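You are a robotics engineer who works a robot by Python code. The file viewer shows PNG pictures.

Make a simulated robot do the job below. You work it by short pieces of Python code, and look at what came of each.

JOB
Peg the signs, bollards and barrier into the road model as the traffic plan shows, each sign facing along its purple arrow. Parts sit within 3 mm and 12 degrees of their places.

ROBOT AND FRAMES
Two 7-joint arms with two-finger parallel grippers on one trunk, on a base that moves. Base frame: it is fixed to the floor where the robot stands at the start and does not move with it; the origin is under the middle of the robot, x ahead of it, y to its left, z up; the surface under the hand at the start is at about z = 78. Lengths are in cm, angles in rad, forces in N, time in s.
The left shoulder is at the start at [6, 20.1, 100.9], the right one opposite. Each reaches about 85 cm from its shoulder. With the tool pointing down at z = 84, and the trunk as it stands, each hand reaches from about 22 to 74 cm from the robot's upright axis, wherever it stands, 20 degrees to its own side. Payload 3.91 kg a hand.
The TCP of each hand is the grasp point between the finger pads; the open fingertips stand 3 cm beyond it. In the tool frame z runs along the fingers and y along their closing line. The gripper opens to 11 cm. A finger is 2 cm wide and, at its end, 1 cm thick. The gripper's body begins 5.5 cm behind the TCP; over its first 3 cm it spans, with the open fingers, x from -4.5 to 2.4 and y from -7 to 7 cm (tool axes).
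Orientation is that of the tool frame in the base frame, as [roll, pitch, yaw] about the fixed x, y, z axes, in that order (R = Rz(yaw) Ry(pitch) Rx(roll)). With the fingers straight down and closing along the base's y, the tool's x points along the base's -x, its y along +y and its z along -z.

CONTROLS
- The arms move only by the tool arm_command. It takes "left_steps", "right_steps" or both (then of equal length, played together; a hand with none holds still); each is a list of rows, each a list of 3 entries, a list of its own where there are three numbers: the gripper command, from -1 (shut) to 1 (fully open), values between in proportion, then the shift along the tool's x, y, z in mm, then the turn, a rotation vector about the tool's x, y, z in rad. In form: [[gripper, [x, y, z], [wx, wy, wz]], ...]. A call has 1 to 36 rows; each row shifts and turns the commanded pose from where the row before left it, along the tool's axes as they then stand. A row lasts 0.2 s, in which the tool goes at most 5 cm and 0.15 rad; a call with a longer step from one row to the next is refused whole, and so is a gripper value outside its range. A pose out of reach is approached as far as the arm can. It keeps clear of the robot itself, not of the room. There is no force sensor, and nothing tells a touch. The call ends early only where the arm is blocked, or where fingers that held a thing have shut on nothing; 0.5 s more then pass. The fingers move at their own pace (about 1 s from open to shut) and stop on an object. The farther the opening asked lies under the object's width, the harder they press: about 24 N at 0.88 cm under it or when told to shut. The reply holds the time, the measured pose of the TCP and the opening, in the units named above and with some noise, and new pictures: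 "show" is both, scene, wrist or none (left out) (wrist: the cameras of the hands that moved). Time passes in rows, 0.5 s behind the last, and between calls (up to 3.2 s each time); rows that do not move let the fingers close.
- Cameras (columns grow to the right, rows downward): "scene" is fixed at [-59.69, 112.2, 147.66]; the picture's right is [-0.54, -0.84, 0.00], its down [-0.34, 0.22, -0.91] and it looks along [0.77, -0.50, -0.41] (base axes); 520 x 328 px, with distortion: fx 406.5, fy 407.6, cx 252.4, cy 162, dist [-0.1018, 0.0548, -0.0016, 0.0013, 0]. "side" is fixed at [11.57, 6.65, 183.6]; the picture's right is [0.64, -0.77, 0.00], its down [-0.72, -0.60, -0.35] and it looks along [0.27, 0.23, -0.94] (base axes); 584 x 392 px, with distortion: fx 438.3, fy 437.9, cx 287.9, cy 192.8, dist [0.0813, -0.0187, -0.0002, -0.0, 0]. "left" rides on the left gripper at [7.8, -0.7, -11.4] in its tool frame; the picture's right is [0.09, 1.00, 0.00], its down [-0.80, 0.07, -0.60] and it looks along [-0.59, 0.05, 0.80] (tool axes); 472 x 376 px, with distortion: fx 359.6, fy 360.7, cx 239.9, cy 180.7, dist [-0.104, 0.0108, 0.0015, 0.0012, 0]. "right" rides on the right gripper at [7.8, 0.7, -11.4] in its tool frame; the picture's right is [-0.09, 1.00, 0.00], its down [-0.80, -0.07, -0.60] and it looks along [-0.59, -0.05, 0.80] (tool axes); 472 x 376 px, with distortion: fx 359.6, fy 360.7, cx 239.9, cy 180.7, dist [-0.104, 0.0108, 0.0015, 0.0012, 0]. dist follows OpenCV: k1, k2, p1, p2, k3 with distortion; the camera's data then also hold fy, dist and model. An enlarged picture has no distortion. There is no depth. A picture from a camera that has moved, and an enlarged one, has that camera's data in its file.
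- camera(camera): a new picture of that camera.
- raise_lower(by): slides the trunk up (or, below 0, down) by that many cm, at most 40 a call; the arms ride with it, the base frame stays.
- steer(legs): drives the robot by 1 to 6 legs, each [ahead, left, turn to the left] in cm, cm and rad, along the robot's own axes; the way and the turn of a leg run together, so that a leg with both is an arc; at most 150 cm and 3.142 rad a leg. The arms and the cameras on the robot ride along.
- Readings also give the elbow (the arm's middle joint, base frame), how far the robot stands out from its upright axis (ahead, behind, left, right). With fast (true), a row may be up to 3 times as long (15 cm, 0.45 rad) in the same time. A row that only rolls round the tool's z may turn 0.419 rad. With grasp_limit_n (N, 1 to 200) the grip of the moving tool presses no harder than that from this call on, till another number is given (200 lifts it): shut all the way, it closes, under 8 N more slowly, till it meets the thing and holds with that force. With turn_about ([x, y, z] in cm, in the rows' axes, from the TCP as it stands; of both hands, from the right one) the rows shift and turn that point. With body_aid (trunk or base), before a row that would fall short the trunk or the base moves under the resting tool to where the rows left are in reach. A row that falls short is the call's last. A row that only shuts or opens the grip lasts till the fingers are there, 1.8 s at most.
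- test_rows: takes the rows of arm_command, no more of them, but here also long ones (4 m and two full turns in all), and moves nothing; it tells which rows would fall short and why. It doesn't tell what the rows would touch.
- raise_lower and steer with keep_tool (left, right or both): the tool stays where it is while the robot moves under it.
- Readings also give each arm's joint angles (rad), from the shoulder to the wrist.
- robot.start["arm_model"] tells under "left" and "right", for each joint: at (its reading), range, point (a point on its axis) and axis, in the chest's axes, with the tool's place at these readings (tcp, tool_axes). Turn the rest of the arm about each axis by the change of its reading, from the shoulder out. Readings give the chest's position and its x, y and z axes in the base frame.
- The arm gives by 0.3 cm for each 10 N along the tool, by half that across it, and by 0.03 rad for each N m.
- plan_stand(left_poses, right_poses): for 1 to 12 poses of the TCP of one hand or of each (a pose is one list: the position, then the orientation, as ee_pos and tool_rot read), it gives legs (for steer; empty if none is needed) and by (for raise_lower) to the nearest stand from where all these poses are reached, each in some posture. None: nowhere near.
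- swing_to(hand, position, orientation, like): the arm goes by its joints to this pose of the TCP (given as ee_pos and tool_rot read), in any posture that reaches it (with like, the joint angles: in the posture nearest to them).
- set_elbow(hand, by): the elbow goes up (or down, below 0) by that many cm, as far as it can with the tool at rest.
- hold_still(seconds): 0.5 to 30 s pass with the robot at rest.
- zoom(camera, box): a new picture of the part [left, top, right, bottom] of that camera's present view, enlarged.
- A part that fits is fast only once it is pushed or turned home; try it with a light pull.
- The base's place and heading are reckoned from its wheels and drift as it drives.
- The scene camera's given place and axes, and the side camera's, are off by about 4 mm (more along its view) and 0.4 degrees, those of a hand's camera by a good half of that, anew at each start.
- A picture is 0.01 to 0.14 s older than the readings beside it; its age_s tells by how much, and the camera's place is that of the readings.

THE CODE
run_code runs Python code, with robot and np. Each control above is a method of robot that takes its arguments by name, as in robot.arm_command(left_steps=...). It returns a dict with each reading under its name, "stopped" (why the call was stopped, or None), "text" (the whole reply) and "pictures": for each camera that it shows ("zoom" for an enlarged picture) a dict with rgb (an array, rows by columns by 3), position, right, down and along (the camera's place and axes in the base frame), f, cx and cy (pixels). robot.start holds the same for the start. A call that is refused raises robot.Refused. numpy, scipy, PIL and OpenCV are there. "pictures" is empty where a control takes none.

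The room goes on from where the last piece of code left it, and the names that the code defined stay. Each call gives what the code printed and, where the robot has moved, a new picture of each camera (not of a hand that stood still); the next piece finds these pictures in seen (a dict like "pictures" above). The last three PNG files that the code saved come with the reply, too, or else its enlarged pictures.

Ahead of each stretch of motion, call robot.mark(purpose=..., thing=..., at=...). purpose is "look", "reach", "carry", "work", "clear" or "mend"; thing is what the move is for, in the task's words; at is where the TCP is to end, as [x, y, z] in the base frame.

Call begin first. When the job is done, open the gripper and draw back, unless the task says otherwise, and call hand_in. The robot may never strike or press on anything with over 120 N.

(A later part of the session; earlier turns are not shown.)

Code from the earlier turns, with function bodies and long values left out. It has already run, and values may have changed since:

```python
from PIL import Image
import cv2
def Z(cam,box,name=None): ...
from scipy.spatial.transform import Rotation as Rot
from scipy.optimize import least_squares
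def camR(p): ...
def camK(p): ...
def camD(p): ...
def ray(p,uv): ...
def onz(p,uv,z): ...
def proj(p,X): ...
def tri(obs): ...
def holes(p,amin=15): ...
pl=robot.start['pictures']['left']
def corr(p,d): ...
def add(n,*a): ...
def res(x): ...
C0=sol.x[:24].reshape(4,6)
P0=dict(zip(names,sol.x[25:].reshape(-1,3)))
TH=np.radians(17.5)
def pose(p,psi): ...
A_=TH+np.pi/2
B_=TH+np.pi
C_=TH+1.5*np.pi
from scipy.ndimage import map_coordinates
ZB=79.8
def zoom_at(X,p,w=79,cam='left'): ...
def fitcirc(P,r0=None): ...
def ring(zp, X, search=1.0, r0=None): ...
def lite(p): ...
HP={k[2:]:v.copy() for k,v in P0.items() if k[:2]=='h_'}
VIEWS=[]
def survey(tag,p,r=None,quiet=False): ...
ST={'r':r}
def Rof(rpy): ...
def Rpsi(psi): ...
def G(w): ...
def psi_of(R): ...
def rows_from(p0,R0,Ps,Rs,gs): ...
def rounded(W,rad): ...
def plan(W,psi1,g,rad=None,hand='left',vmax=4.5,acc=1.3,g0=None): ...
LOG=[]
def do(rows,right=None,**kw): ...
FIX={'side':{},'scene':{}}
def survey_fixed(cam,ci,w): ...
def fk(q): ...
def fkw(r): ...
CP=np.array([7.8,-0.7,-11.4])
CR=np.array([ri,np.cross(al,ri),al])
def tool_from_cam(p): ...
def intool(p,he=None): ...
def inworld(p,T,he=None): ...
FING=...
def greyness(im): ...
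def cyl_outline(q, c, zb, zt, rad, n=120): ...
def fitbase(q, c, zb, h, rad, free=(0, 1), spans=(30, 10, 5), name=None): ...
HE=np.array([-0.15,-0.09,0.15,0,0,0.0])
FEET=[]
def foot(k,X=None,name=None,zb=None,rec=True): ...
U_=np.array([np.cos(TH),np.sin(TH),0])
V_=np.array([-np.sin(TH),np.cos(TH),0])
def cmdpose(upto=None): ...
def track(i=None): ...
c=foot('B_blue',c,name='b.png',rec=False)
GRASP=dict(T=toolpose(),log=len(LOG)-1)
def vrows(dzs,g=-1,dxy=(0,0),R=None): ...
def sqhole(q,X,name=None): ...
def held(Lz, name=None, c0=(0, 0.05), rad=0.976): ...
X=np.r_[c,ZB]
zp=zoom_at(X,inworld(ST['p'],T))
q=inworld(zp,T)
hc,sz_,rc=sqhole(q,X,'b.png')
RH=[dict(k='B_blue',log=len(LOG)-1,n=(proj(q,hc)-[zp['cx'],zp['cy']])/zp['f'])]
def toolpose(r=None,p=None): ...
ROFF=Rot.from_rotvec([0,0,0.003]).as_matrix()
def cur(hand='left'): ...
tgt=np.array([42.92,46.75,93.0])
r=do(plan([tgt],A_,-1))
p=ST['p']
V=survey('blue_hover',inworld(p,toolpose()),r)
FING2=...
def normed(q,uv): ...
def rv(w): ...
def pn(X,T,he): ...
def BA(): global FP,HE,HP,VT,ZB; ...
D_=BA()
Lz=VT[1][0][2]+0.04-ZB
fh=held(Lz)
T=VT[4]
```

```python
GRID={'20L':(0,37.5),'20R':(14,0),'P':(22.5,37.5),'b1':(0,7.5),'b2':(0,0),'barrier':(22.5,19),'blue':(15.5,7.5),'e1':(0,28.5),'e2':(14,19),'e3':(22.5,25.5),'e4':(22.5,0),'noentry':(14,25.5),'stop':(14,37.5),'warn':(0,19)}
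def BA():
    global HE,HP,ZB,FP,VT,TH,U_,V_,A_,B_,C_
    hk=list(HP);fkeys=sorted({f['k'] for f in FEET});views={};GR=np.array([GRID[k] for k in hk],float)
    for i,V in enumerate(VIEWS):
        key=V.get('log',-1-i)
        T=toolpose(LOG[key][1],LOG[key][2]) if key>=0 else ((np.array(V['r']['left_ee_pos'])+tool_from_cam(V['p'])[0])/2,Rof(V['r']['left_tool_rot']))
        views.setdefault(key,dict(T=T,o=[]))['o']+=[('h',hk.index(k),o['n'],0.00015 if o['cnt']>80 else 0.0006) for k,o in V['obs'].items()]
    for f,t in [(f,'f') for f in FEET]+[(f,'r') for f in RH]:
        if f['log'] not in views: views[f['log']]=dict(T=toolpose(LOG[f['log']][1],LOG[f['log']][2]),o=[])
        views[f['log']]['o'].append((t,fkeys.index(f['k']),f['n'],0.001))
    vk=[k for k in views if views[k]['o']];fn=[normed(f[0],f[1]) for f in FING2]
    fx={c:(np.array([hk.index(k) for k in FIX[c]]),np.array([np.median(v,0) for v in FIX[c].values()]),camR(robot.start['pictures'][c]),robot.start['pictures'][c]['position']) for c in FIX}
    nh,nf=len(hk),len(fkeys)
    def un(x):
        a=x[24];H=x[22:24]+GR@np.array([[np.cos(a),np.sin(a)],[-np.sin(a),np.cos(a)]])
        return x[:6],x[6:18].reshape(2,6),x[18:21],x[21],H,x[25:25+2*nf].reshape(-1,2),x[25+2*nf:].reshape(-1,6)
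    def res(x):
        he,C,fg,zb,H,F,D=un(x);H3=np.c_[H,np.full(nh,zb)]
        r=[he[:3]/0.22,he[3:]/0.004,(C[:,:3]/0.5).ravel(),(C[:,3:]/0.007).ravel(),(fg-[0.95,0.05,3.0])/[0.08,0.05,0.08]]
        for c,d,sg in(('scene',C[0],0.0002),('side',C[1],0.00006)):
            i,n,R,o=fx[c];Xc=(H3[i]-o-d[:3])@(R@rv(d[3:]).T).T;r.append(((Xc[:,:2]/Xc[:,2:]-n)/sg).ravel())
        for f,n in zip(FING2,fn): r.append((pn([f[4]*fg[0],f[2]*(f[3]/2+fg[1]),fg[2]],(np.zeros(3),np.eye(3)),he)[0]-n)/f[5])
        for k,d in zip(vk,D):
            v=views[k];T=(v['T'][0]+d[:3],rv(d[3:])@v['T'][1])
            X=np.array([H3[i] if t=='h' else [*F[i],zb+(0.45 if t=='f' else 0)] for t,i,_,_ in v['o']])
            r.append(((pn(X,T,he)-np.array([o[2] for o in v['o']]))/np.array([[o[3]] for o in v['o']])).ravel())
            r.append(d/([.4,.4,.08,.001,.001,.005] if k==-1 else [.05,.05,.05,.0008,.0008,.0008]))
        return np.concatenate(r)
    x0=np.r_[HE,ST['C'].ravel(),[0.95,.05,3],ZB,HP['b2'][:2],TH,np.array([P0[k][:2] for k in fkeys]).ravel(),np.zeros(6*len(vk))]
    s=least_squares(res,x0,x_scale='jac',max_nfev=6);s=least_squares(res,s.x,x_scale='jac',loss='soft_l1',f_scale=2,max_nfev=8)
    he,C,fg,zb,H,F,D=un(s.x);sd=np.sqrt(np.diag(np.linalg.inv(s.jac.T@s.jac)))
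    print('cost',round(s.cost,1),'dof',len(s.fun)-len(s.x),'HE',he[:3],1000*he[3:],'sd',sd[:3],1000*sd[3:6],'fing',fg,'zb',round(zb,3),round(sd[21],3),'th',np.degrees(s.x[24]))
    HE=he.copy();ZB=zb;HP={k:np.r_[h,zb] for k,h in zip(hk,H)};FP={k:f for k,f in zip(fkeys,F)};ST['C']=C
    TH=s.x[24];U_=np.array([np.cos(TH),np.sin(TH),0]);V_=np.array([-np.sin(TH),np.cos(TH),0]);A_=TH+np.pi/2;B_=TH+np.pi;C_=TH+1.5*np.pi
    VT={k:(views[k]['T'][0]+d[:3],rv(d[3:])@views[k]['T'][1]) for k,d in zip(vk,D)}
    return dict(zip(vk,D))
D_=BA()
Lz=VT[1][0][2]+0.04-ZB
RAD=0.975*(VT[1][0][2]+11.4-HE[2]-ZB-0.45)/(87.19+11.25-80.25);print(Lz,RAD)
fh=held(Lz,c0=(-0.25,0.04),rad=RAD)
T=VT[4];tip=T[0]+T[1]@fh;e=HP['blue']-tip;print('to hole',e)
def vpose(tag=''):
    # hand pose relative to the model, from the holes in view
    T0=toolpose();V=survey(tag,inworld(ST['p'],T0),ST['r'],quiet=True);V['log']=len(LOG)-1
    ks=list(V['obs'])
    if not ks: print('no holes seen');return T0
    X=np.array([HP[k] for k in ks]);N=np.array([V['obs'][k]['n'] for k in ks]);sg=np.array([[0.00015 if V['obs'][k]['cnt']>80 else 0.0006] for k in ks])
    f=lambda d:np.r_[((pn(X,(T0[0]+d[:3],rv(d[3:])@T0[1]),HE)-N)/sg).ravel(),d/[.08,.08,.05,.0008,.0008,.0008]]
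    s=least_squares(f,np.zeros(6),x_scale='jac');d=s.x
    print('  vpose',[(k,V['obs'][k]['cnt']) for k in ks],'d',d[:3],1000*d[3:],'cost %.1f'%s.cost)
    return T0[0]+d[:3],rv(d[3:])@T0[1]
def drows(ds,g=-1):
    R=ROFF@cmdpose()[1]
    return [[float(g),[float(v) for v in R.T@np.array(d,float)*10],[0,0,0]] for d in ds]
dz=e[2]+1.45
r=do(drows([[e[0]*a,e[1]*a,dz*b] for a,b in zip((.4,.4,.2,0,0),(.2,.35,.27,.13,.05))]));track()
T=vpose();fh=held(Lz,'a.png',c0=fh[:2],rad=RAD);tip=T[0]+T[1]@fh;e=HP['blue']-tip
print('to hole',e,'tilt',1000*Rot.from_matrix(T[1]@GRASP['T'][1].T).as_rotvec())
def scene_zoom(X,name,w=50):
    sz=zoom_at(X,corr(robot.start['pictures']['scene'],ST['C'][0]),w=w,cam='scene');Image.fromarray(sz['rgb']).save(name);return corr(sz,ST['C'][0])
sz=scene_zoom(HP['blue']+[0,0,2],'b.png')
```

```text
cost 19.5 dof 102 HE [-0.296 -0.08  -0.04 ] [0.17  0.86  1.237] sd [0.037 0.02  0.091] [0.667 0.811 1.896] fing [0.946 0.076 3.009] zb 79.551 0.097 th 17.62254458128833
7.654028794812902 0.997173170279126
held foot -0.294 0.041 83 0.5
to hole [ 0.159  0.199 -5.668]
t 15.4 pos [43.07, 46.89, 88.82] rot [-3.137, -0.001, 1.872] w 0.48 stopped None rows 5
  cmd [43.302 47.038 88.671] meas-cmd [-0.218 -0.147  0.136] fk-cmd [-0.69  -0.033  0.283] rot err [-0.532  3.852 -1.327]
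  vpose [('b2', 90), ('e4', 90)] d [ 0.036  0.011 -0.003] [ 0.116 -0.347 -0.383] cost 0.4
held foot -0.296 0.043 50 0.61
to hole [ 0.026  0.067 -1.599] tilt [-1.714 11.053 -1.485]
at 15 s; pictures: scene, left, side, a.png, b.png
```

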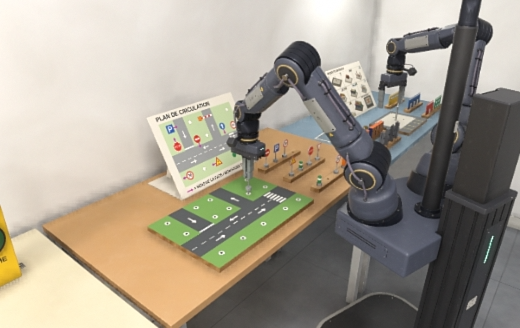

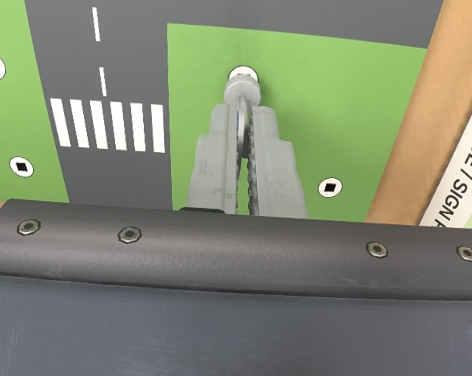

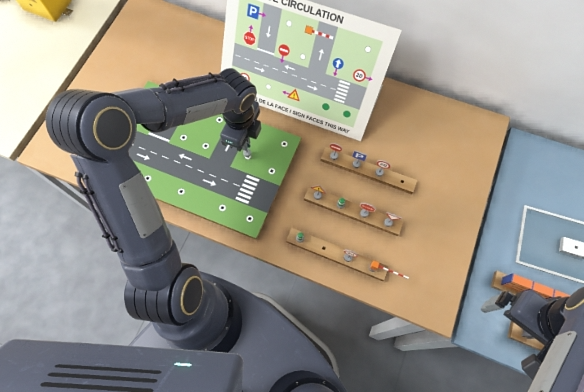

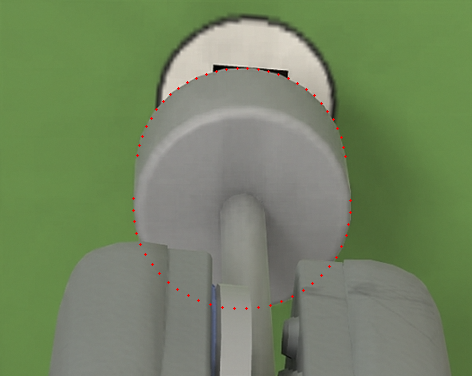

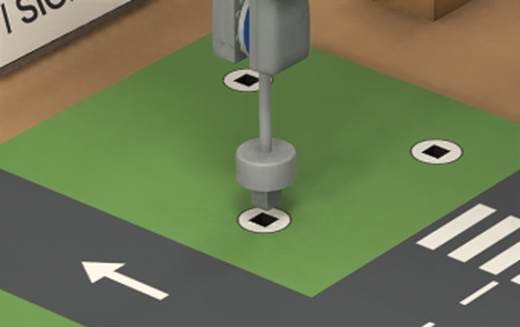

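```python
sz=scene_zoom(HP['blue']+[0,0,1],'b.png',w=18)
im=sz['rgb'].copy()
for s1 in(-1,1):
    for s2 in(-1,1):
        u=proj(sz,HP['blue']+0.4*(s1*U_+s2*V_));cv2.circle(im,(int(round(u[0])),int(round(u[1]))),1,(255,0,0),-1)
        u=proj(sz,tip-[0,0,1.1]+0.36*(s1*U_+s2*V_));cv2.circle(im,(int(round(u[0])),int(round(u[1]))),1,(0,0,255),-1)
Image.fromarray(im).resize((1040,654),Image.BICUBIC).save('b.png')
zp=zoom_at(HP['blue'],inworld(ST['p'],T));h=ring(inworld(zp,T),HP['blue'],search=0.05,r0=0.857);print(h,h['c']-HP['blue'][:2])
print([ (k,o['rad']) for k,o in VIEWS[-1]['obs'].items()])
```

```text
{'uv': array([239.737, 194.205]), 'c': array([43.253, 46.692]), 'r': np.float64(0.87), 'n': 39, 'sd': 0.00549107028837919} [ 0.005 -0.004]
[('b2', np.float64(0.8581298585620256)), ('e4', np.float64(0.8521648523388071))]
at 15 s; pictures: b.png
```

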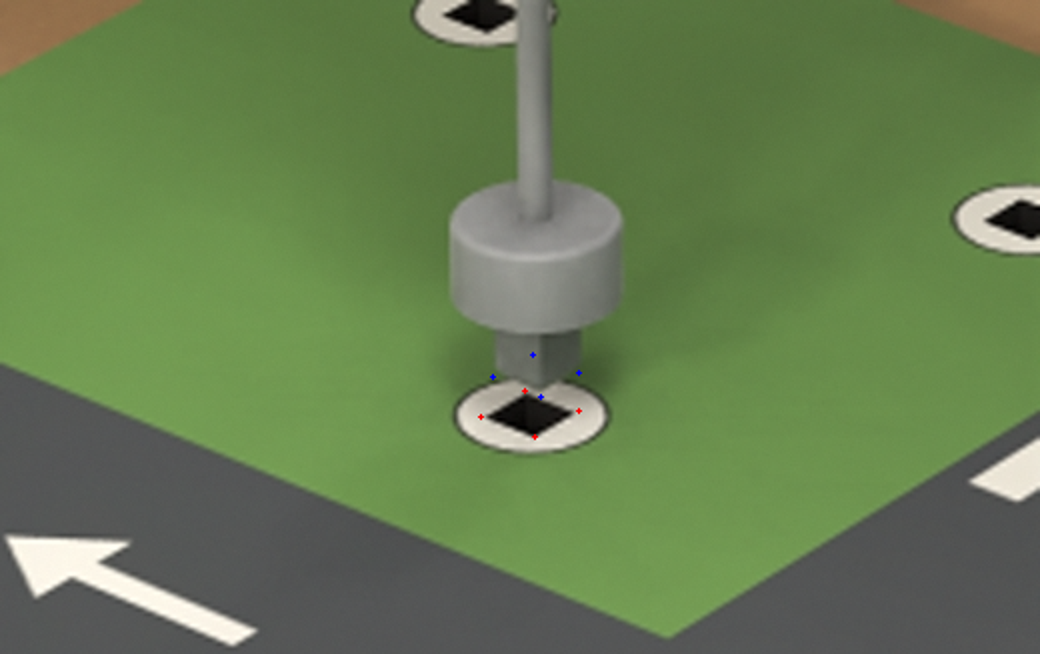

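```python
PART=dict(Lz=Lz,fh=fh,R=GRASP['T'][1])
def state(k,name='a.png'):
    T=vpose(k);fh=held(PART['Lz'],name,c0=PART['fh'][:2],rad=RAD);PART['fh']=fh
    Q=T[1]@PART['R'].T;ax=Q@[0,0,-1.0];bot=T[0]+T[1]@fh;tip=bot+ax*1.0
    e=HP[k]-tip;e[2]=HP[k][2]-bot[2];ST['T']=T
    print('  to hole',e,'(u,v)',round(e@U_,3),round(e@V_,3),'axis lean',1000*ax[:2],'yaw err',round(1000*((psi_of(T[1])-TH+np.pi/4)%(np.pi/2)-np.pi/4),1));return e
r=do(drows([[0.04,0.07,-0.25],[0,0,-0.2]]));track()
e=state('blue')
if max(abs(e@U_),abs(e@V_))<0.035:
    r=do(drows([[e[0],e[1],-0.2],[0,0,-0.3]]));track();e=state('blue')
sz=scene_zoom(HP['blue']+[0,0,1],'b.png',w=24)
```

```text
t 16.2 pos [43.03, 46.97, 88.27] rot [-3.137, -0.003, 1.872] w 0.48 stopped None rows 2
  cmd [43.342 47.108 88.221] meas-cmd [-0.18  -0.192  0.125] fk-cmd [-0.635 -0.118  0.279] rot err [ 0.636  4.449 -1.359]
  vpose [('b2', 90), ('e4', 90)] d [ 0.026  0.057 -0.025] [ 0.163 -0.212 -0.188] cost 0.5
held foot -0.027 0.03 28 0.84
  to hole [ 0.067 -0.266 -1.116] (u,v) -0.017 -0.274 axis lean [-11.784  -0.492] yaw err -6.7
at 16 s; pictures: scene, left, side, a.png, b.png
```

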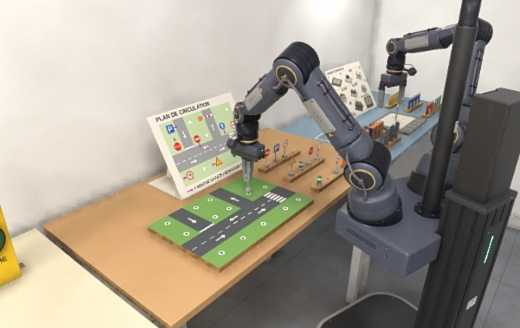

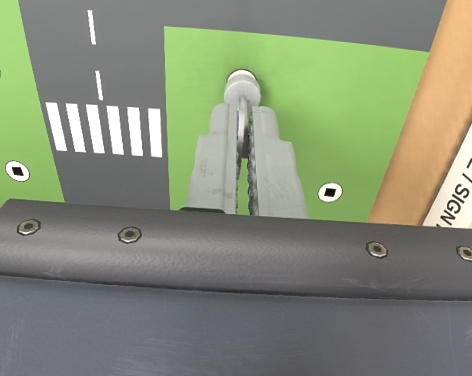

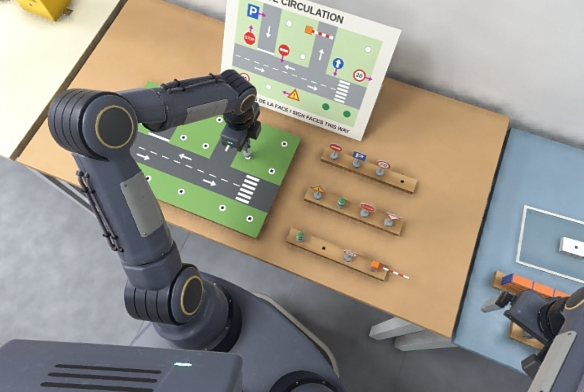

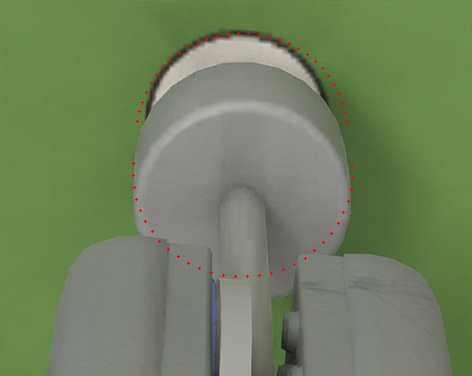

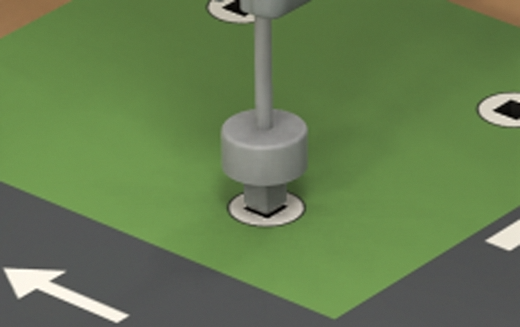

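```python
def fitbase2(q,c,zb,h,rad,free=(0,1),spans=(10,4),name=None):
    S_=cv2.GaussianBlur(q['rgb'].astype(np.float32),(0,0),0.8);x=np.array([c[0],c[1],zb,h,rad],float);free=list(free)
    for sp in spans:
        U,N=cyl_outline(q,x[:2],x[2],x[2]+x[3],x[4]);t=np.arange(-sp-1,sp+1.1,.25);E=np.zeros_like(U);ok=np.zeros(len(U),bool)
        for i in range(len(U)):
            L_=U[i]+t[:,None]*N[i];v=np.array([map_coordinates(S_[...,ch],[L_[:,1],L_[:,0]],order=1,mode='nearest') for ch in range(3)])
            g=np.linalg.norm(v[:,8:]-v[:,:-8],axis=0);j=g.argmax()
            if g[j]>12 and 0<j<len(g)-1: E[i]=L_[j+4];ok[i]=True
        def f(y):
            z=x.copy();z[free]=y;U,N=cyl_outline(q,z[:2],z[2],z[2]+z[3],z[4]);return ((E-U)*N).sum(1)[ok]
        s=least_squares(f,x[free],loss='cauchy',f_scale=max(0.5,sp/12));x[free]=s.x
    inl=np.abs(s.fun)<1.5
    if name:
        im=q['rgb'].copy();U,N=cyl_outline(q,x[:2],x[2],x[2]+x[3],x[4])
        for u in U[::2]: cv2.circle(im,(int(round(u[0])),int(round(u[1]))),1,(255,0,0),-1)
        Image.fromarray(im).save(name)
    return x,int(inl.sum()),round(float(s.fun[inl].std()),2)
def held(Lz,name=None,c0=(0,0.05),rad=0.997,first=False):
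    T=(np.array([0,0,Lz]),Rpsi(0.0))
    X=np.array([c0[0],-c0[1],0.6]);zp=zoom_at(X,inworld(ST['p'],T));q=inworld(zp,T)
    if first: X=fitbase(q,X,0,0.92,rad,free=(0,1),spans=(45,15,5))[0]
    x,n,sd=fitbase2(q,X,0,0.92,rad,name=name)
    print('  held foot',x[0].round(3),(-x[1]).round(3),n,sd);ST['heldn']=n;return np.array([x[0],-x[1],Lz])
PART['fh']=np.array([-0.295,0.042,Lz])
VIEWS.pop();e=state('blue')
if max(abs(e@U_),abs(e@V_))<0.05:
    robot.mark(purpose='work',thing='blue arrow sign',at=[*map(float,ST['T'][0][:2]),87.2])
    r=do(drows([[e[0],e[1],-0.05],[0,0,-0.25],[0,0,-0.25]]));track();e=state('blue')
sz=scene_zoom(HP['blue']+[0,0,1],'b.png',w=24)
```

```text
vpose [('b2', 90), ('e4', 90)] d [ 0.026  0.057 -0.025] [ 0.163 -0.212 -0.188] cost 0.5
  held foot -0.295 0.041 79 0.52
  to hole [-0.024 -0.014 -1.116] (u,v) -0.027 -0.006 axis lean [-11.784  -0.492] yaw err -6.7
t 17.1 pos [43.11, 47.0, 87.75] rot [-3.139, -0.003, 1.872] w 0.48 stopped None rows 3
  cmd [43.318 47.094 87.671] meas-cmd [-0.236 -0.177  0.119] fk-cmd [-0.725 -0.108  0.265] rot err [ 1.91   3.799 -0.744]
  vpose [('b2', 77), ('e4', 90)] d [0.088 0.005 0.053] [-0.04  -0.284 -0.235] cost 1.4
  held foot -0.29 0.041 75 0.63
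  to hole [-0.01   0.024 -0.637] (u,v) -0.002 0.026 axis lean [-11.062   0.573] yaw err -6.1
at 17 s; pictures: scene, left, side, a.png, b.png
```

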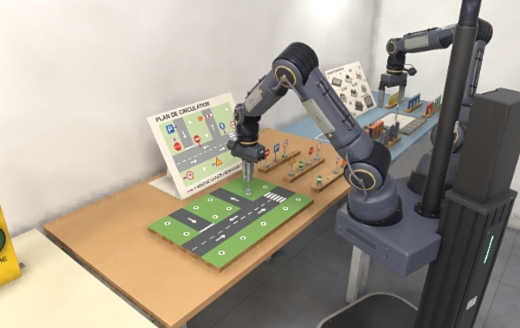

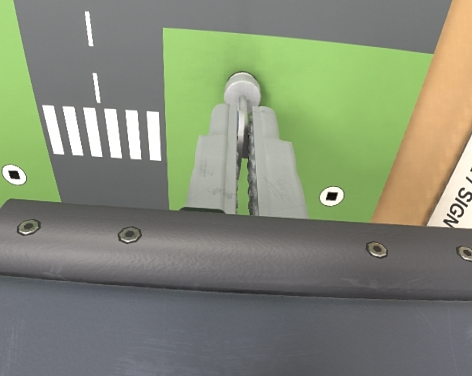

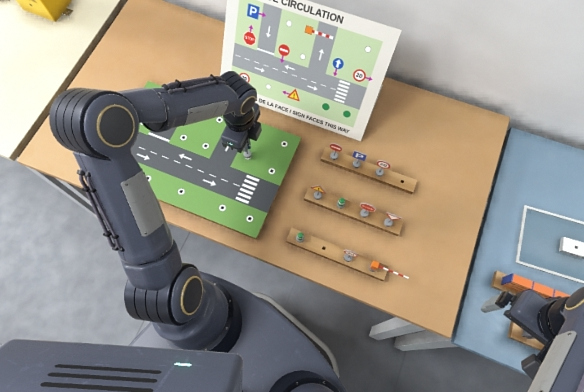

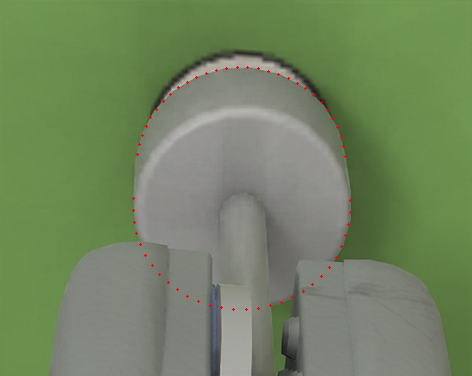

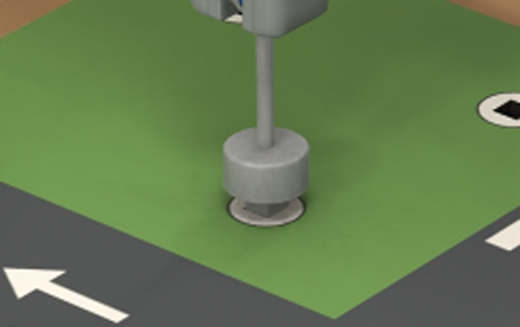

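```python
r=do(drows([[0,0,-0.35],[0,0,-0.3],[0,0,-0.2],[0,0,-0.15]]));track();e=state('blue')
sz=scene_zoom(HP['blue']+[0,0,2],'b.png',w=34)
hb=Z('left',[180,65,320,205],'c.png')
```

```text
t 18.0 pos [43.02, 46.93, 87.22] rot [-3.141, 0.0, 1.874] w 0.48 stopped None rows 4
  cmd [43.318 47.094 86.671] meas-cmd [-0.265 -0.155  0.54 ] fk-cmd [-0.698 -0.092  0.662] rot err [-0.14   0.629 -0.807]
  vpose [('b2', 64), ('e4', 90)] d [ 0.066  0.001 -0.016] [ 0.053 -0.108  0.062] cost 0.4
  held foot -0.292 0.05 85 0.49
  to hole [0.006 0.022 0.01 ] (u,v) 0.012 0.019 axis lean [-8.068 -1.388] yaw err -5.9
at 18 s; pictures: scene, left, side, a.png, b.png, c.png
```

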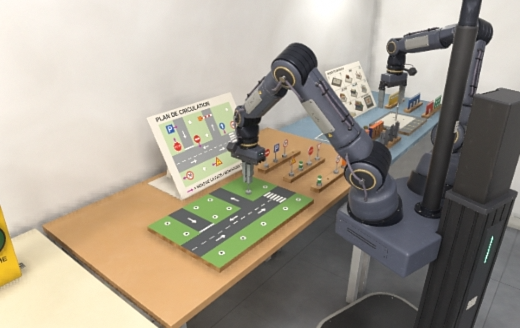

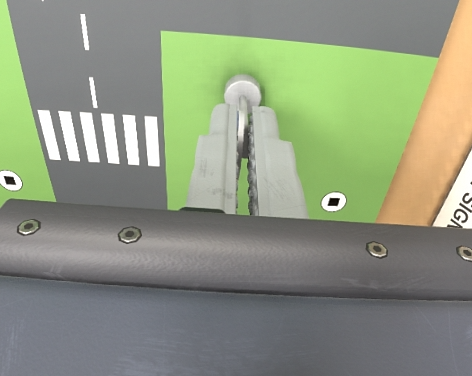

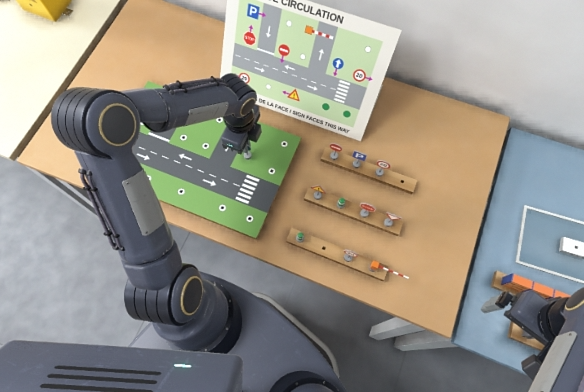

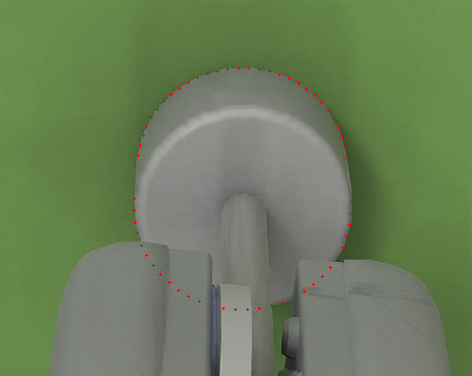

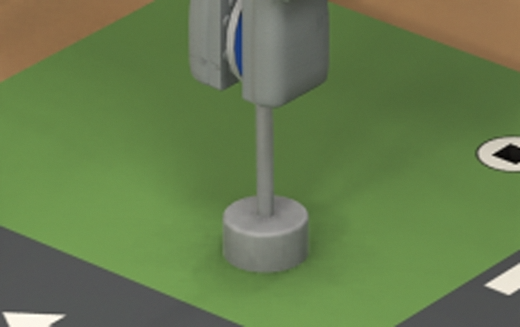

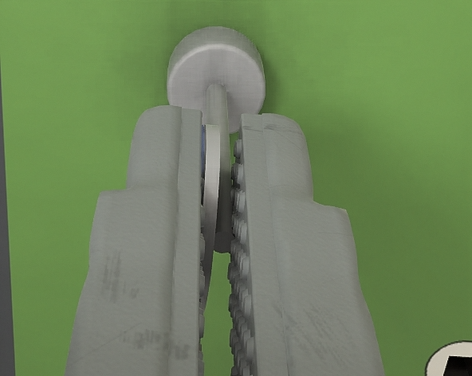

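```python
sz0=scene_zoom(HP['blue']+[0,0,1],'c.png',w=24)
r=do(drows([[0,0,0.3]]));track();e=state('blue')
if e[2]>-0.06:
    r=do(drows([[0,0,0.2],[0,0,0.12]]));track();e=state('blue')
sz=scene_zoom(HP['blue']+[0,0,1],'b.png',w=24)
```

```text
t 18.4 pos [43.03, 46.94, 87.22] rot [-3.139, 0.0, 1.874] w 0.48 stopped None rows 1
  cmd [43.318 47.094 86.971] meas-cmd [-0.232 -0.179  0.286] fk-cmd [-0.636 -0.136  0.417] rot err [-0.946  2.164 -1.213]
  vpose [('b2', 65), ('e4', 90)] d [ 0.05   0.031 -0.059] [ 0.186 -0.164  0.01 ] cost 1.1
  held foot -0.292 0.049 86 0.51
  to hole [0.003 0.022 0.007] (u,v) 0.01 0.02 axis lean [-9.548 -2.057] yaw err -6.3
t 19.1 pos [42.97, 46.93, 87.31] rot [-3.135, -0.001, 1.871] w 0.48 stopped None rows 2
  cmd [43.318 47.094 87.291] meas-cmd [-0.255 -0.157  0.027] fk-cmd [-0.676 -0.098  0.153] rot err [-1.063  5.371 -2.944]
  vpose [('b2', 67), ('e4', 90)] d [ 0.115  0.052 -0.034] [ 0.086 -0.003  0.35 ] cost 1.6
  held foot -0.293 0.047 85 0.5
  to hole [-0.008 -0.018 -0.079] (u,v) -0.013 -0.015 axis lean [-12.918  -2.259] yaw err -7.7
at 19 s; pictures: scene, side, c.png, a.png, b.png
```

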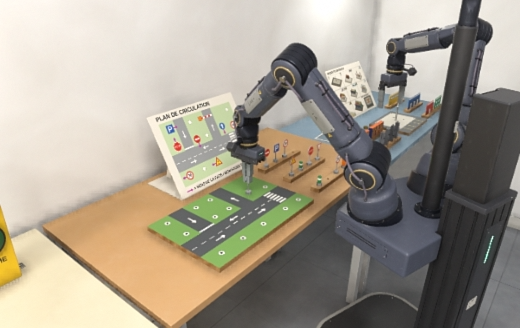

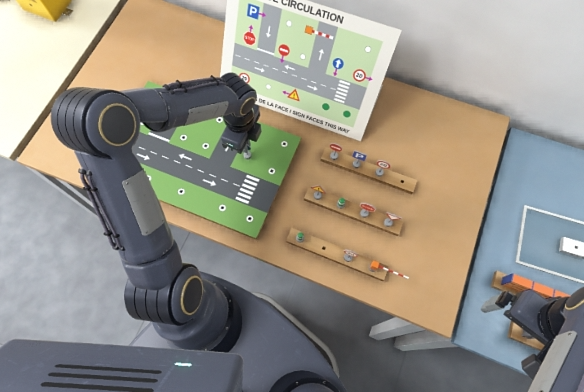

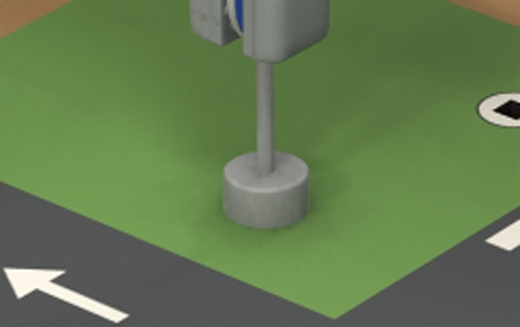

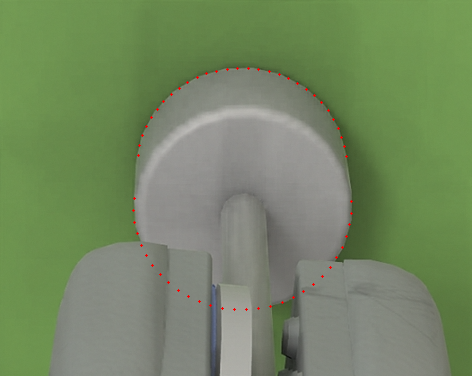

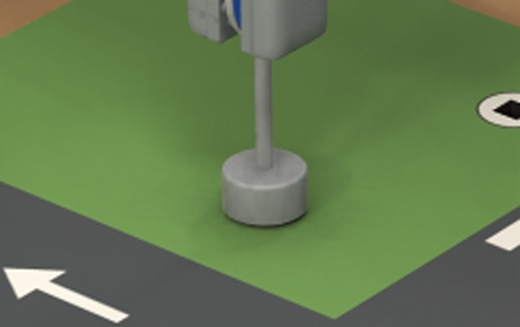

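```python
r=do(drows([[0,0,0.2]]));track();e=state('blue')
sz=scene_zoom(HP['blue']+[0,0,1],'b.png',w=24)
```

```text
t 19.7 pos [43.24, 47.12, 87.6] rot [-3.137, -0.001, 1.871] w 0.48 stopped None rows 1
  cmd [43.318 47.094 87.491] meas-cmd [-0.16  -0.097  0.141] fk-cmd [-0.598 -0.061  0.272] rot err [ 0.222  3.783 -2.672]
  vpose [('b2', 71), ('e4', 90)] d [ 0.039 -0.012 -0.046] [0.067 0.032 0.234] cost 0.7
  held foot -0.291 0.045 84 0.5
  to hole [-0.038 -0.025 -0.38 ] (u,v) -0.044 -0.013 axis lean [-11.363  -0.995] yaw err -7.6
at 20 s; pictures: scene, left, side, a.png, b.png
```

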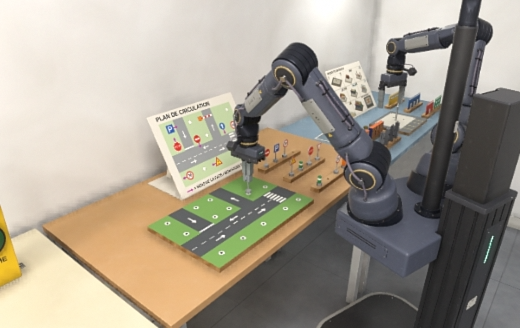

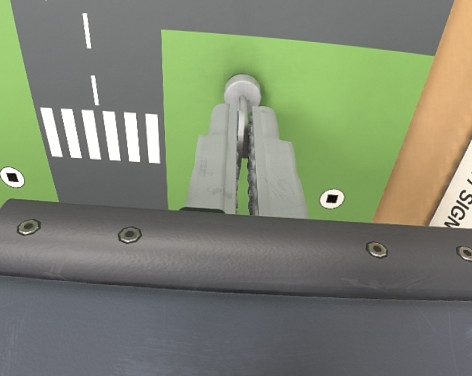

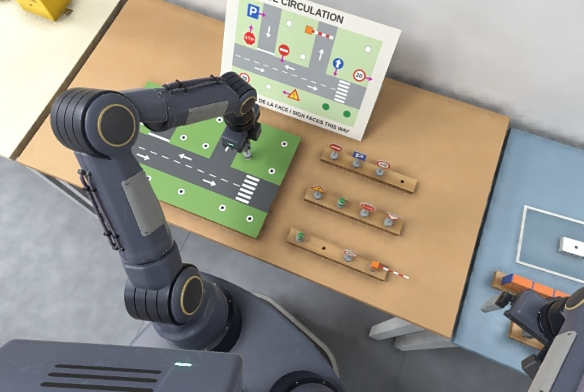

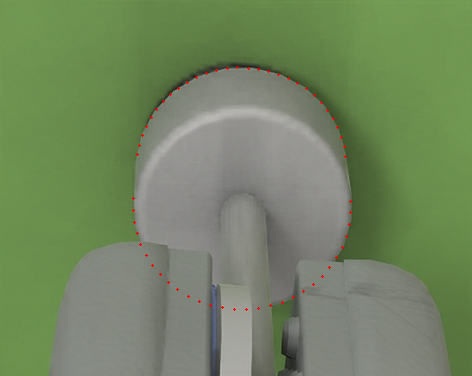

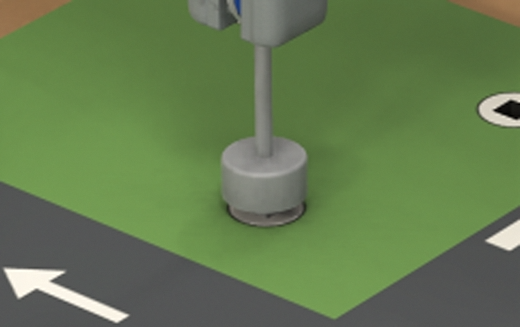

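```python
for i in range(4,len(LOG)): print(i,LOG[i][1]['chest axes'][2],LOG[i][1]['left_joint angles'])
robot.mark(purpose='work',thing='blue arrow sign',at=[*map(float,ST['T'][0][:2]),87.2])
r=do(drows([[0,0,0.4],[0,0,0.5],[-0.02,-0.005,0.3]]));track();e=state('blue')
if max(abs(e@U_),abs(e@V_))<0.07:
    r=do(drows([[e[0]*.8,e[1]*.8,e[2]+1.2],[0,0,-0.25],[0,0,-0.25]]));track();e=state('blue')
    if e[2]>-0.85:
        r=do(drows([[0,0,e[2]/2],[0,0,e[2]/2],[0,0,-0.3],[0,0,-0.2]]));track();e=state('blue')
sz=scene_zoom(HP['blue']+[0,0,1],'b.png',w=24)
```

```text
4 [0.0016, 0.0002, 1.0] [0.487, 0.335, 0.284, 1.752, -0.508, 1.047, -1.236]
5 [0.0016, 0.0002, 1.0] [0.496, 0.408, 0.253, 1.787, -0.555, 0.939, -1.206]
6 [0.0016, 0.0002, 1.0] [0.496, 0.419, 0.25, 1.787, -0.56, 0.929, -1.203]
7 [0.0016, 0.0002, 1.0] [0.496, 0.428, 0.244, 1.794, -0.567, 0.915, -1.197]
8 [0.0011, -0.0002, 1.0] [0.499, 0.44, 0.239, 1.798, -0.574, 0.894, -1.194]
9 [0.0013, -0.0001, 1.0] [0.499, 0.44, 0.241, 1.796, -0.572, 0.897, -1.196]
10 [0.0016, 0.0001, 1.0] [0.499, 0.438, 0.241, 1.796, -0.571, 0.901, -1.197]
11 [0.0016, 0.0002, 1.0] [0.497, 0.433, 0.243, 1.792, -0.569, 0.909, -1.199]
t 20.5 pos [43.07, 46.89, 88.74] rot [-3.137, -0.001, 1.871] w 0.48 stopped None rows 3
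  cmd [43.298 47.089 88.691] meas-cmd [-0.185 -0.119  0.098] fk-cmd [-0.613 -0.057  0.238] rot err [-0.033  3.921 -1.666]
  vpose [('b2', 90), ('e4', 90)] d [ 0.094 -0.027 -0.048] [ 0.12  -0.227  0.057] cost 1.3
  held foot -0.293 0.048 79 0.52
  to hole [-0.052  0.019 -1.536] (u,v) -0.044 0.033 axis lean [-11.241  -1.204] yaw err -6.7
t 21.5 pos [43.07, 47.07, 88.02] rot [3.14, -0.001, 1.873] w 0.48 stopped None rows 3
  cmd [43.257 47.104 87.855] meas-cmd [-0.238 -0.139  0.123] fk-cmd [-0.667 -0.12   0.247] rot err [ 0.82  -0.711 -1.328]
  vpose [('b2', 83), ('e4', 90)] d [ 0.088  0.01  -0.005] [-0.024  0.065  0.343] cost 0.7
  held foot -0.292 0.046 73 0.51
  to hole [ 0.012 -0.019 -0.769] (u,v) 0.005 -0.022 axis lean [-6.901 -0.504] yaw err -6.1
t 22.4 pos [43.07, 46.92, 87.16] rot [3.141, -0.002, 1.873] w 0.48 stopped None rows 4
  cmd [43.257 47.104 86.587] meas-cmd [-0.224 -0.193  0.557] fk-cmd [-0.691 -0.132  0.67 ] rot err [ 0.575  0.805 -0.439]
  vpose [('b2', 63), ('e4', 90)] d [0.092 0.026 0.04 ] [-0.059 -0.083  0.065] cost 1.1
  held foot -0.293 0.051 85 0.49
  to hole [0.    0.02  0.021] (u,v) 0.006 0.019 axis lean [-8.268 -0.788] yaw err -5.5
at 22 s; pictures: scene, left, side, a.png, b.png
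```

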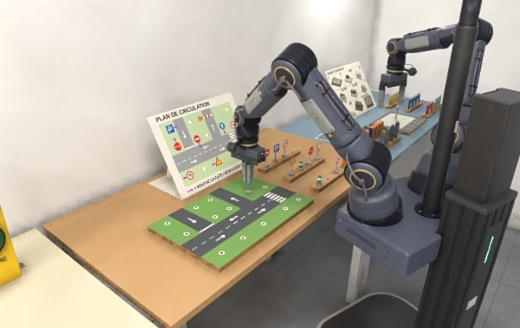

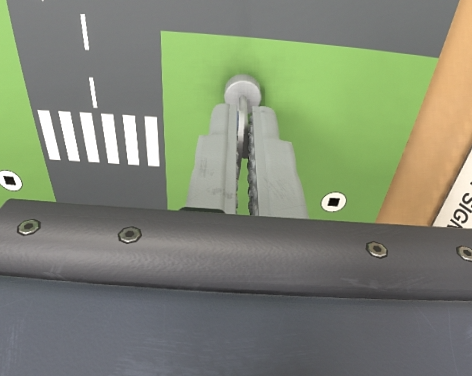

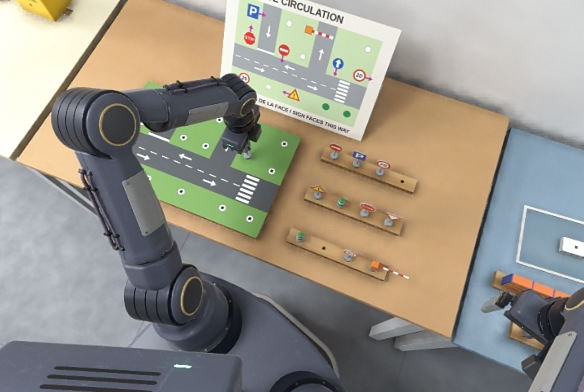

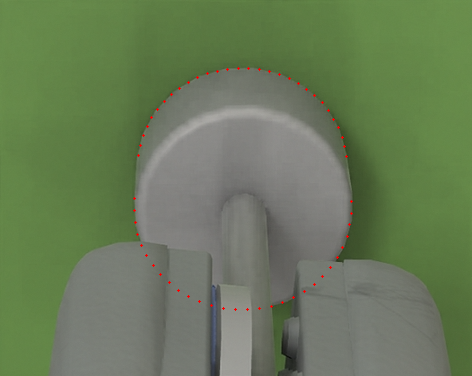

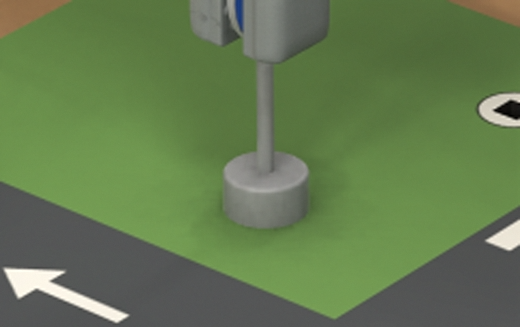

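```python
print(ST['r']['chest axes'][2])
r=do(drows([[0,0,-0.25]]));track();e=state('blue');print(r['chest axes'][2])
r=do(drows([[0,0,0.45],[0,0,0.3]]));track();e=state('blue');print(r['chest axes'][2])
sz0=scene_zoom(HP['blue']+[0,0,1],'c.png',w=24)
r=do(drows([[0,0,0],[0,0,0.03],[0,0,0.07],[0,0,0.1],[0,0,0.1]]),grasp_limit_n=1);track();e=state('blue');print(r['chest axes'][2])
sz=scene_zoom(HP['blue']+[0,0,1],'b.png',w=24)
```

```text
[0.0009, -0.0003, 1.0]
t 22.8 pos [43.08, 46.92, 87.16] rot [3.141, -0.002, 1.873] w 0.48 stopped None rows 1
  cmd [43.257 47.104 86.337] meas-cmd [-0.19  -0.228  0.836] fk-cmd [-0.661 -0.172  0.956] rot err [ 0.878  0.787 -0.15 ]
  vpose [('b2', 63), ('e4', 90)] d [0.056 0.062 0.013] [ 0.015 -0.027  0.076] cost 0.6
  held foot -0.293 0.046 86 0.53
  to hole [0.008 0.017 0.019] (u,v) 0.013 0.013 axis lean [-8.306 -0.414] yaw err -5.2
[0.0006, -0.0005, 1.0]
t 23.5 pos [43.05, 46.97, 87.16] rot [3.141, -0.001, 1.873] w 0.48 stopped None rows 2
  cmd [43.257 47.104 87.087] meas-cmd [-0.18  -0.111  0.159] fk-cmd [-0.629 -0.038  0.315] rot err [-0.368 -0.038 -0.838]
  vpose [('b2', 65), ('e4', 90)] d [ 0.008 -0.01  -0.042] [0.064 0.046 0.153] cost 0.4
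  held foot -0.293 0.058 86 0.5
  to hole [ 0.028 -0.021  0.001] (u,v) 0.02 -0.029 axis lean [-7.555 -1.605] yaw err -5.8
[0.0017, 0.0001, 1.0]
t 24.7 pos [42.96, 47.07, 87.47] rot [3.142, 0.002, 1.873] w 0.57 stopped None rows 5
  cmd [43.257 47.104 87.387] meas-cmd [-0.261 -0.094  0.112] fk-cmd [-0.708 -0.048  0.25 ] rot err [-2.188  0.588 -0.832]
  vpose [('b2', 74), ('e4', 90)] d [0.055 0.002 0.032] [-0.175  0.297  0.489] cost 0.9
  held foot -0.354 0.092 85 0.43
  to hole [ 0.02   0.016 -0.327] (u,v) 0.023 0.009 axis lean [-8.43  -3.667] yaw err -5.5
[0.0016, 0.0002, 1.0]
at 25 s; pictures: scene, left, side, c.png, a.png, b.png
```

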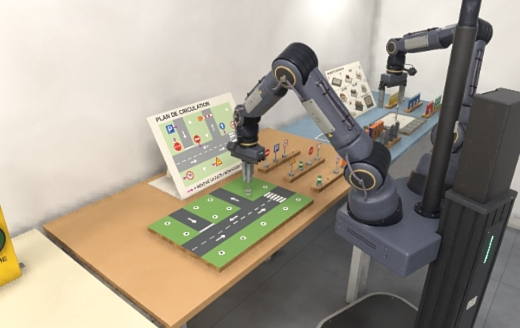

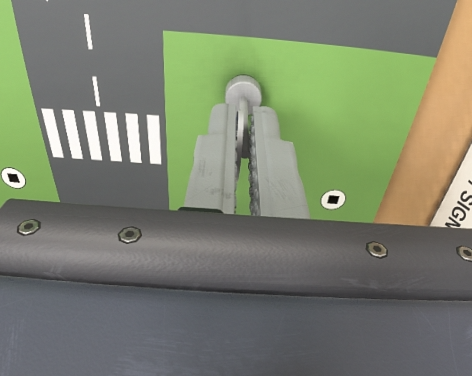

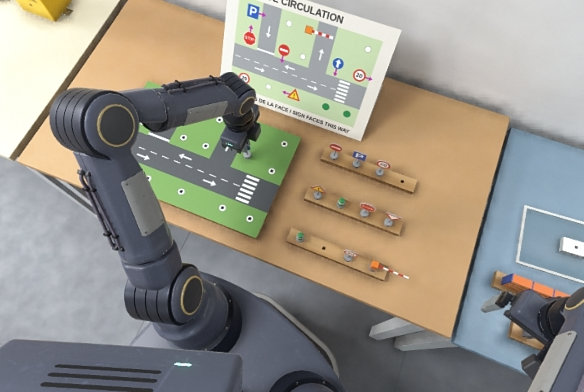

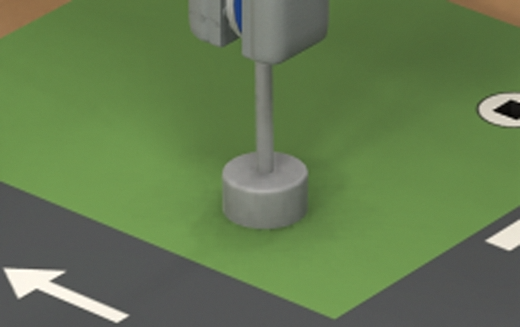

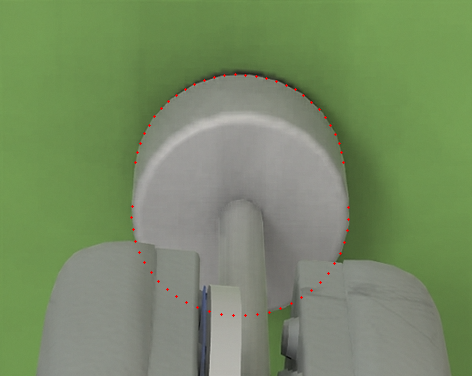

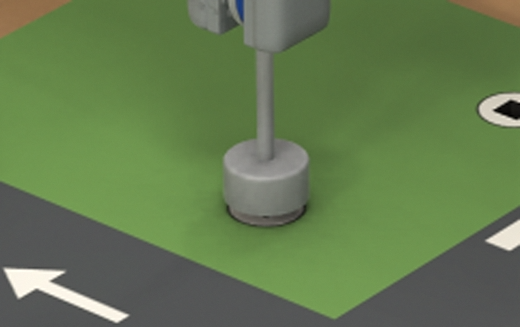

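```python
r=do(drows([[0,0,-0.2],[0,0,-0.2],[0,0,-0.15]]),grasp_limit_n=200);track();e=state('blue');print(r['chest axes'][2])
sz=scene_zoom(HP['blue']+[0,0,1],'b.png',w=24)
D_=BA();print(FP)
b0=np.r_[FP['B_blue'],ZB];pitch=6.19
SLOT={'bolB':(0,1),'blue':(0,0),'20b':(0,-1),'barrier':(0,-2),'warn':(1,1),'bolA':(1,0),'stop':(1,-1),'yield':(1,-2),'noentry':(2,1),'P':(2,0),'20a':(2,-1)}
RP={k:b0+12*i*U_+pitch*j*V_ for k,(i,j) in SLOT.items()}
pS=corr(robot.start['pictures']['side'],ST['C'][1])
for k,X in RP.items():
    zp=zoom_at(X,pS,w=60,cam='side');x,n,sd=fitbase(corr(zp,ST['C'][1]),X,ZB,0.92,1.0,spans=(14,6,3))
    d=np.r_[x[:2],ZB]-X;print(k,X,round(d@U_,3),round(d@V_,3),n,sd)
print(np.array([VT[i][0]-cmdpose(i+1)[0] for i in sorted(VT) if i>=0]))
```

```text
t 25.4 pos [42.88, 46.99, 87.18] rot [3.142, 0.004, 1.873] w 0.51 stopped None rows 3
  cmd [43.257 47.104 86.837] meas-cmd [-0.241 -0.093  0.35 ] fk-cmd [-0.673 -0.046  0.497] rot err [-4.069 -0.247 -0.564]
  vpose [('b2', 65), ('e4', 90)] d [ 0.087 -0.009  0.013] [-0.129  0.231  0.514] cost 1.1
  held foot -0.297 0.051 84 0.53
  to hole [0.015 0.001 0.004] (u,v) 0.014 -0.004 axis lean [-7.528 -5.504] yaw err -5.2
[0.0015, 0.0, 1.0]
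cost 29.1 dof 158 HE [-0.286 -0.08  -0.054] [0.143 0.994 1.072] sd [0.034 0.019 0.09 ] [0.551 0.81  1.877] fing [0.95  0.079 3.012] zb 79.568 0.091 th 17.61988360368656
{'B_20b': array([38.511, 10.139]), 'B_blue': array([36.633, 16.055]), 'B_stop': array([49.959, 13.778])}
bolB [34.76  21.955 79.568] 0.045 0.043 88 0.33
numpy/_core/_methods.py:222: RuntimeWarning: Degrees of freedom <= 0 for slice
  ret = _var(a, axis=axis, dtype=dtype, out=out, ddof=ddof,
numpy/_core/_methods.py:180: RuntimeWarning: invalid value encountered in divide
  arrmean = um.true_divide(arrmean, div, out=arrmean,
numpy/_core/_methods.py:214: RuntimeWarning: invalid value encountered in scalar divide
  ret = ret.dtype.type(ret / rcount)
blue [36.633 16.055 79.568] 0.0 0.0 0 nan
20b [38.507 10.155 79.568] 0.045 0.022 84 0.45
barrier [40.381  4.256 79.568] 0.047 -0.001 71 0.24
warn [46.197 25.587 79.568] 0.034 0.042 112 0.36
bolA [48.07  19.687 79.568] 0.03 0.025 90 0.31
stop [49.944 13.788 79.568] 0.039 0.019 102 0.39
yield [51.818  7.888 79.568] 0.032 0.007 108 0.23
noentry [57.634 29.219 79.568] 0.011 0.035 114 0.27
P [59.507 23.32  79.568] 0.023 0.03 114 0.27
20a [61.381 17.42  79.568] 0.018 0.016 114 0.25
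[[-0.26  -0.04   0.019]
 [-0.204 -0.067  0.077]
 [-0.151 -0.094  0.106]
 [-0.21  -0.079 -0.012]
 [-0.245 -0.144  0.141]
 [-0.215 -0.142  0.108]
 [-0.211 -0.177  0.18 ]
 [-0.259 -0.161  0.53 ]
 [-0.24  -0.156  0.23 ]
 [-0.202 -0.112 -0.002]
 [-0.18  -0.116  0.099]
 [-0.154 -0.152  0.056]
 [-0.211 -0.136  0.124]
 [-0.192 -0.174  0.602]
 [-0.193 -0.174  0.852]
 [-0.229 -0.128  0.12 ]
 [-0.265 -0.098  0.148]
 [-0.214 -0.108  0.368]]
at 25 s; pictures: scene, left, side, a.png, b.png
```

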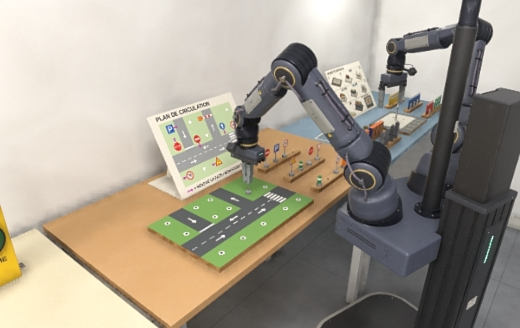

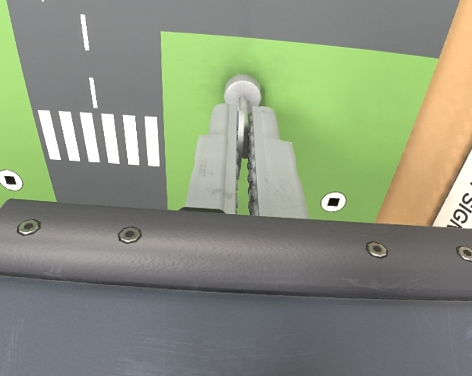

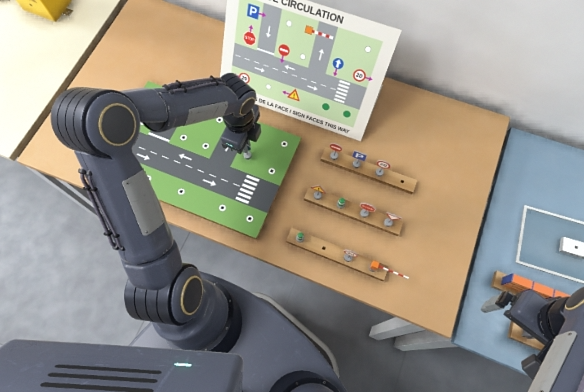

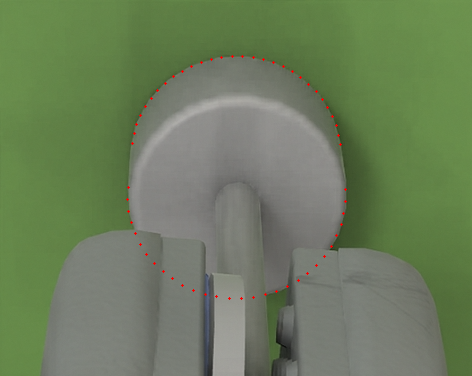

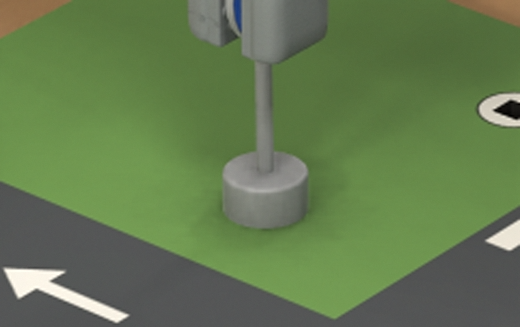

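```python
import warnings;warnings.filterwarnings('ignore')
RP={k:v+0.02*U_+0.015*V_ for k,v in RP.items()}
BIAS=np.array([-0.21,-0.11,0.1]);ROFF=rv([0,0.0015,0])
def cur(hand='left'):
    p,R=cmdpose();return p+BIAS,ROFF@R
def fl(v): return [round(float(a),2) for a in v]
def checked(rows):
    t=robot.test_rows(left_steps=rows)['text']
    if 'every row is in reach' not in t: raise RuntimeError(t)
    return rows
def release(name,w=3.4):
    robot.mark(purpose='clear',thing=name,at=fl(toolpose()[0]))
    return do([[G(w),[0,0,0],[0,0,0]]])
def reach_rows(k,psi,zg=87.1,w=3.4,zc=95.0,du=-0.05):
    p0=cur()[0];g=np.r_[RP[k][:2],zg]+du*U_
    return g,checked(plan([np.r_[p0[:2],zc],np.r_[g[:2],zc],g],psi,G(w),rad=[(3.8,7),(7,3.5)],acc=0.85))
def at_part(k,du=-0.05):
    T=toolpose();Lz=T[0][2]-ZB;c0=T[1].T@(RP[k]-T[0])
    fh=held(Lz,'a.png',c0=c0[:2],first=True);w=T[0]+T[1]@fh
    e=w+du*U_-(T[0]+T[1]@[0,0,1.6]);e[2]=0
    print('  Lz',round(Lz,3),'foot-map',w-RP[k],'grasp error u,v',round(e@U_,3),round(e@V_,3),'q',ST['r']['left_joint angles']);PART.update(fh=fh,Lz=Lz)
    Z('left',[180,65,320,205],'c.png');return e
g,rows=reach_rows('noentry',A_)
release('blue arrow sign')
robot.mark(purpose='reach',thing='no-entry sign',at=fl(g))
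r=do(rows);track();e=at_part('noentry')
sz=scene_zoom(HP['blue']+[0,0,4],'b.png',w=60)
```

```text
t 26.2 pos [42.91, 47.09, 86.9] rot [3.142, 0.004, 1.873] w 3.41 stopped None rows 1
t 29.1 pos [57.46, 29.33, 87.12] rot [-3.14, 0.004, 1.874] w 3.41 stopped None rows 13
  cmd [57.81  29.335 87.022] meas-cmd [-0.255 -0.035  0.086] fk-cmd [-0.681 -0.028  0.263] rot err [-4.038  2.439 -5.218]
  held foot -0.011 0.046 108 0.43
  Lz 7.54 foot-map [-0.053  0.033  0.   ] grasp error u,v -0.016 -0.032 q [0.082, 0.864, 0.297, 1.295, -0.635, 1.138, -0.836]
at 29 s; pictures: scene, left, side, a.png, c.png, b.png
```

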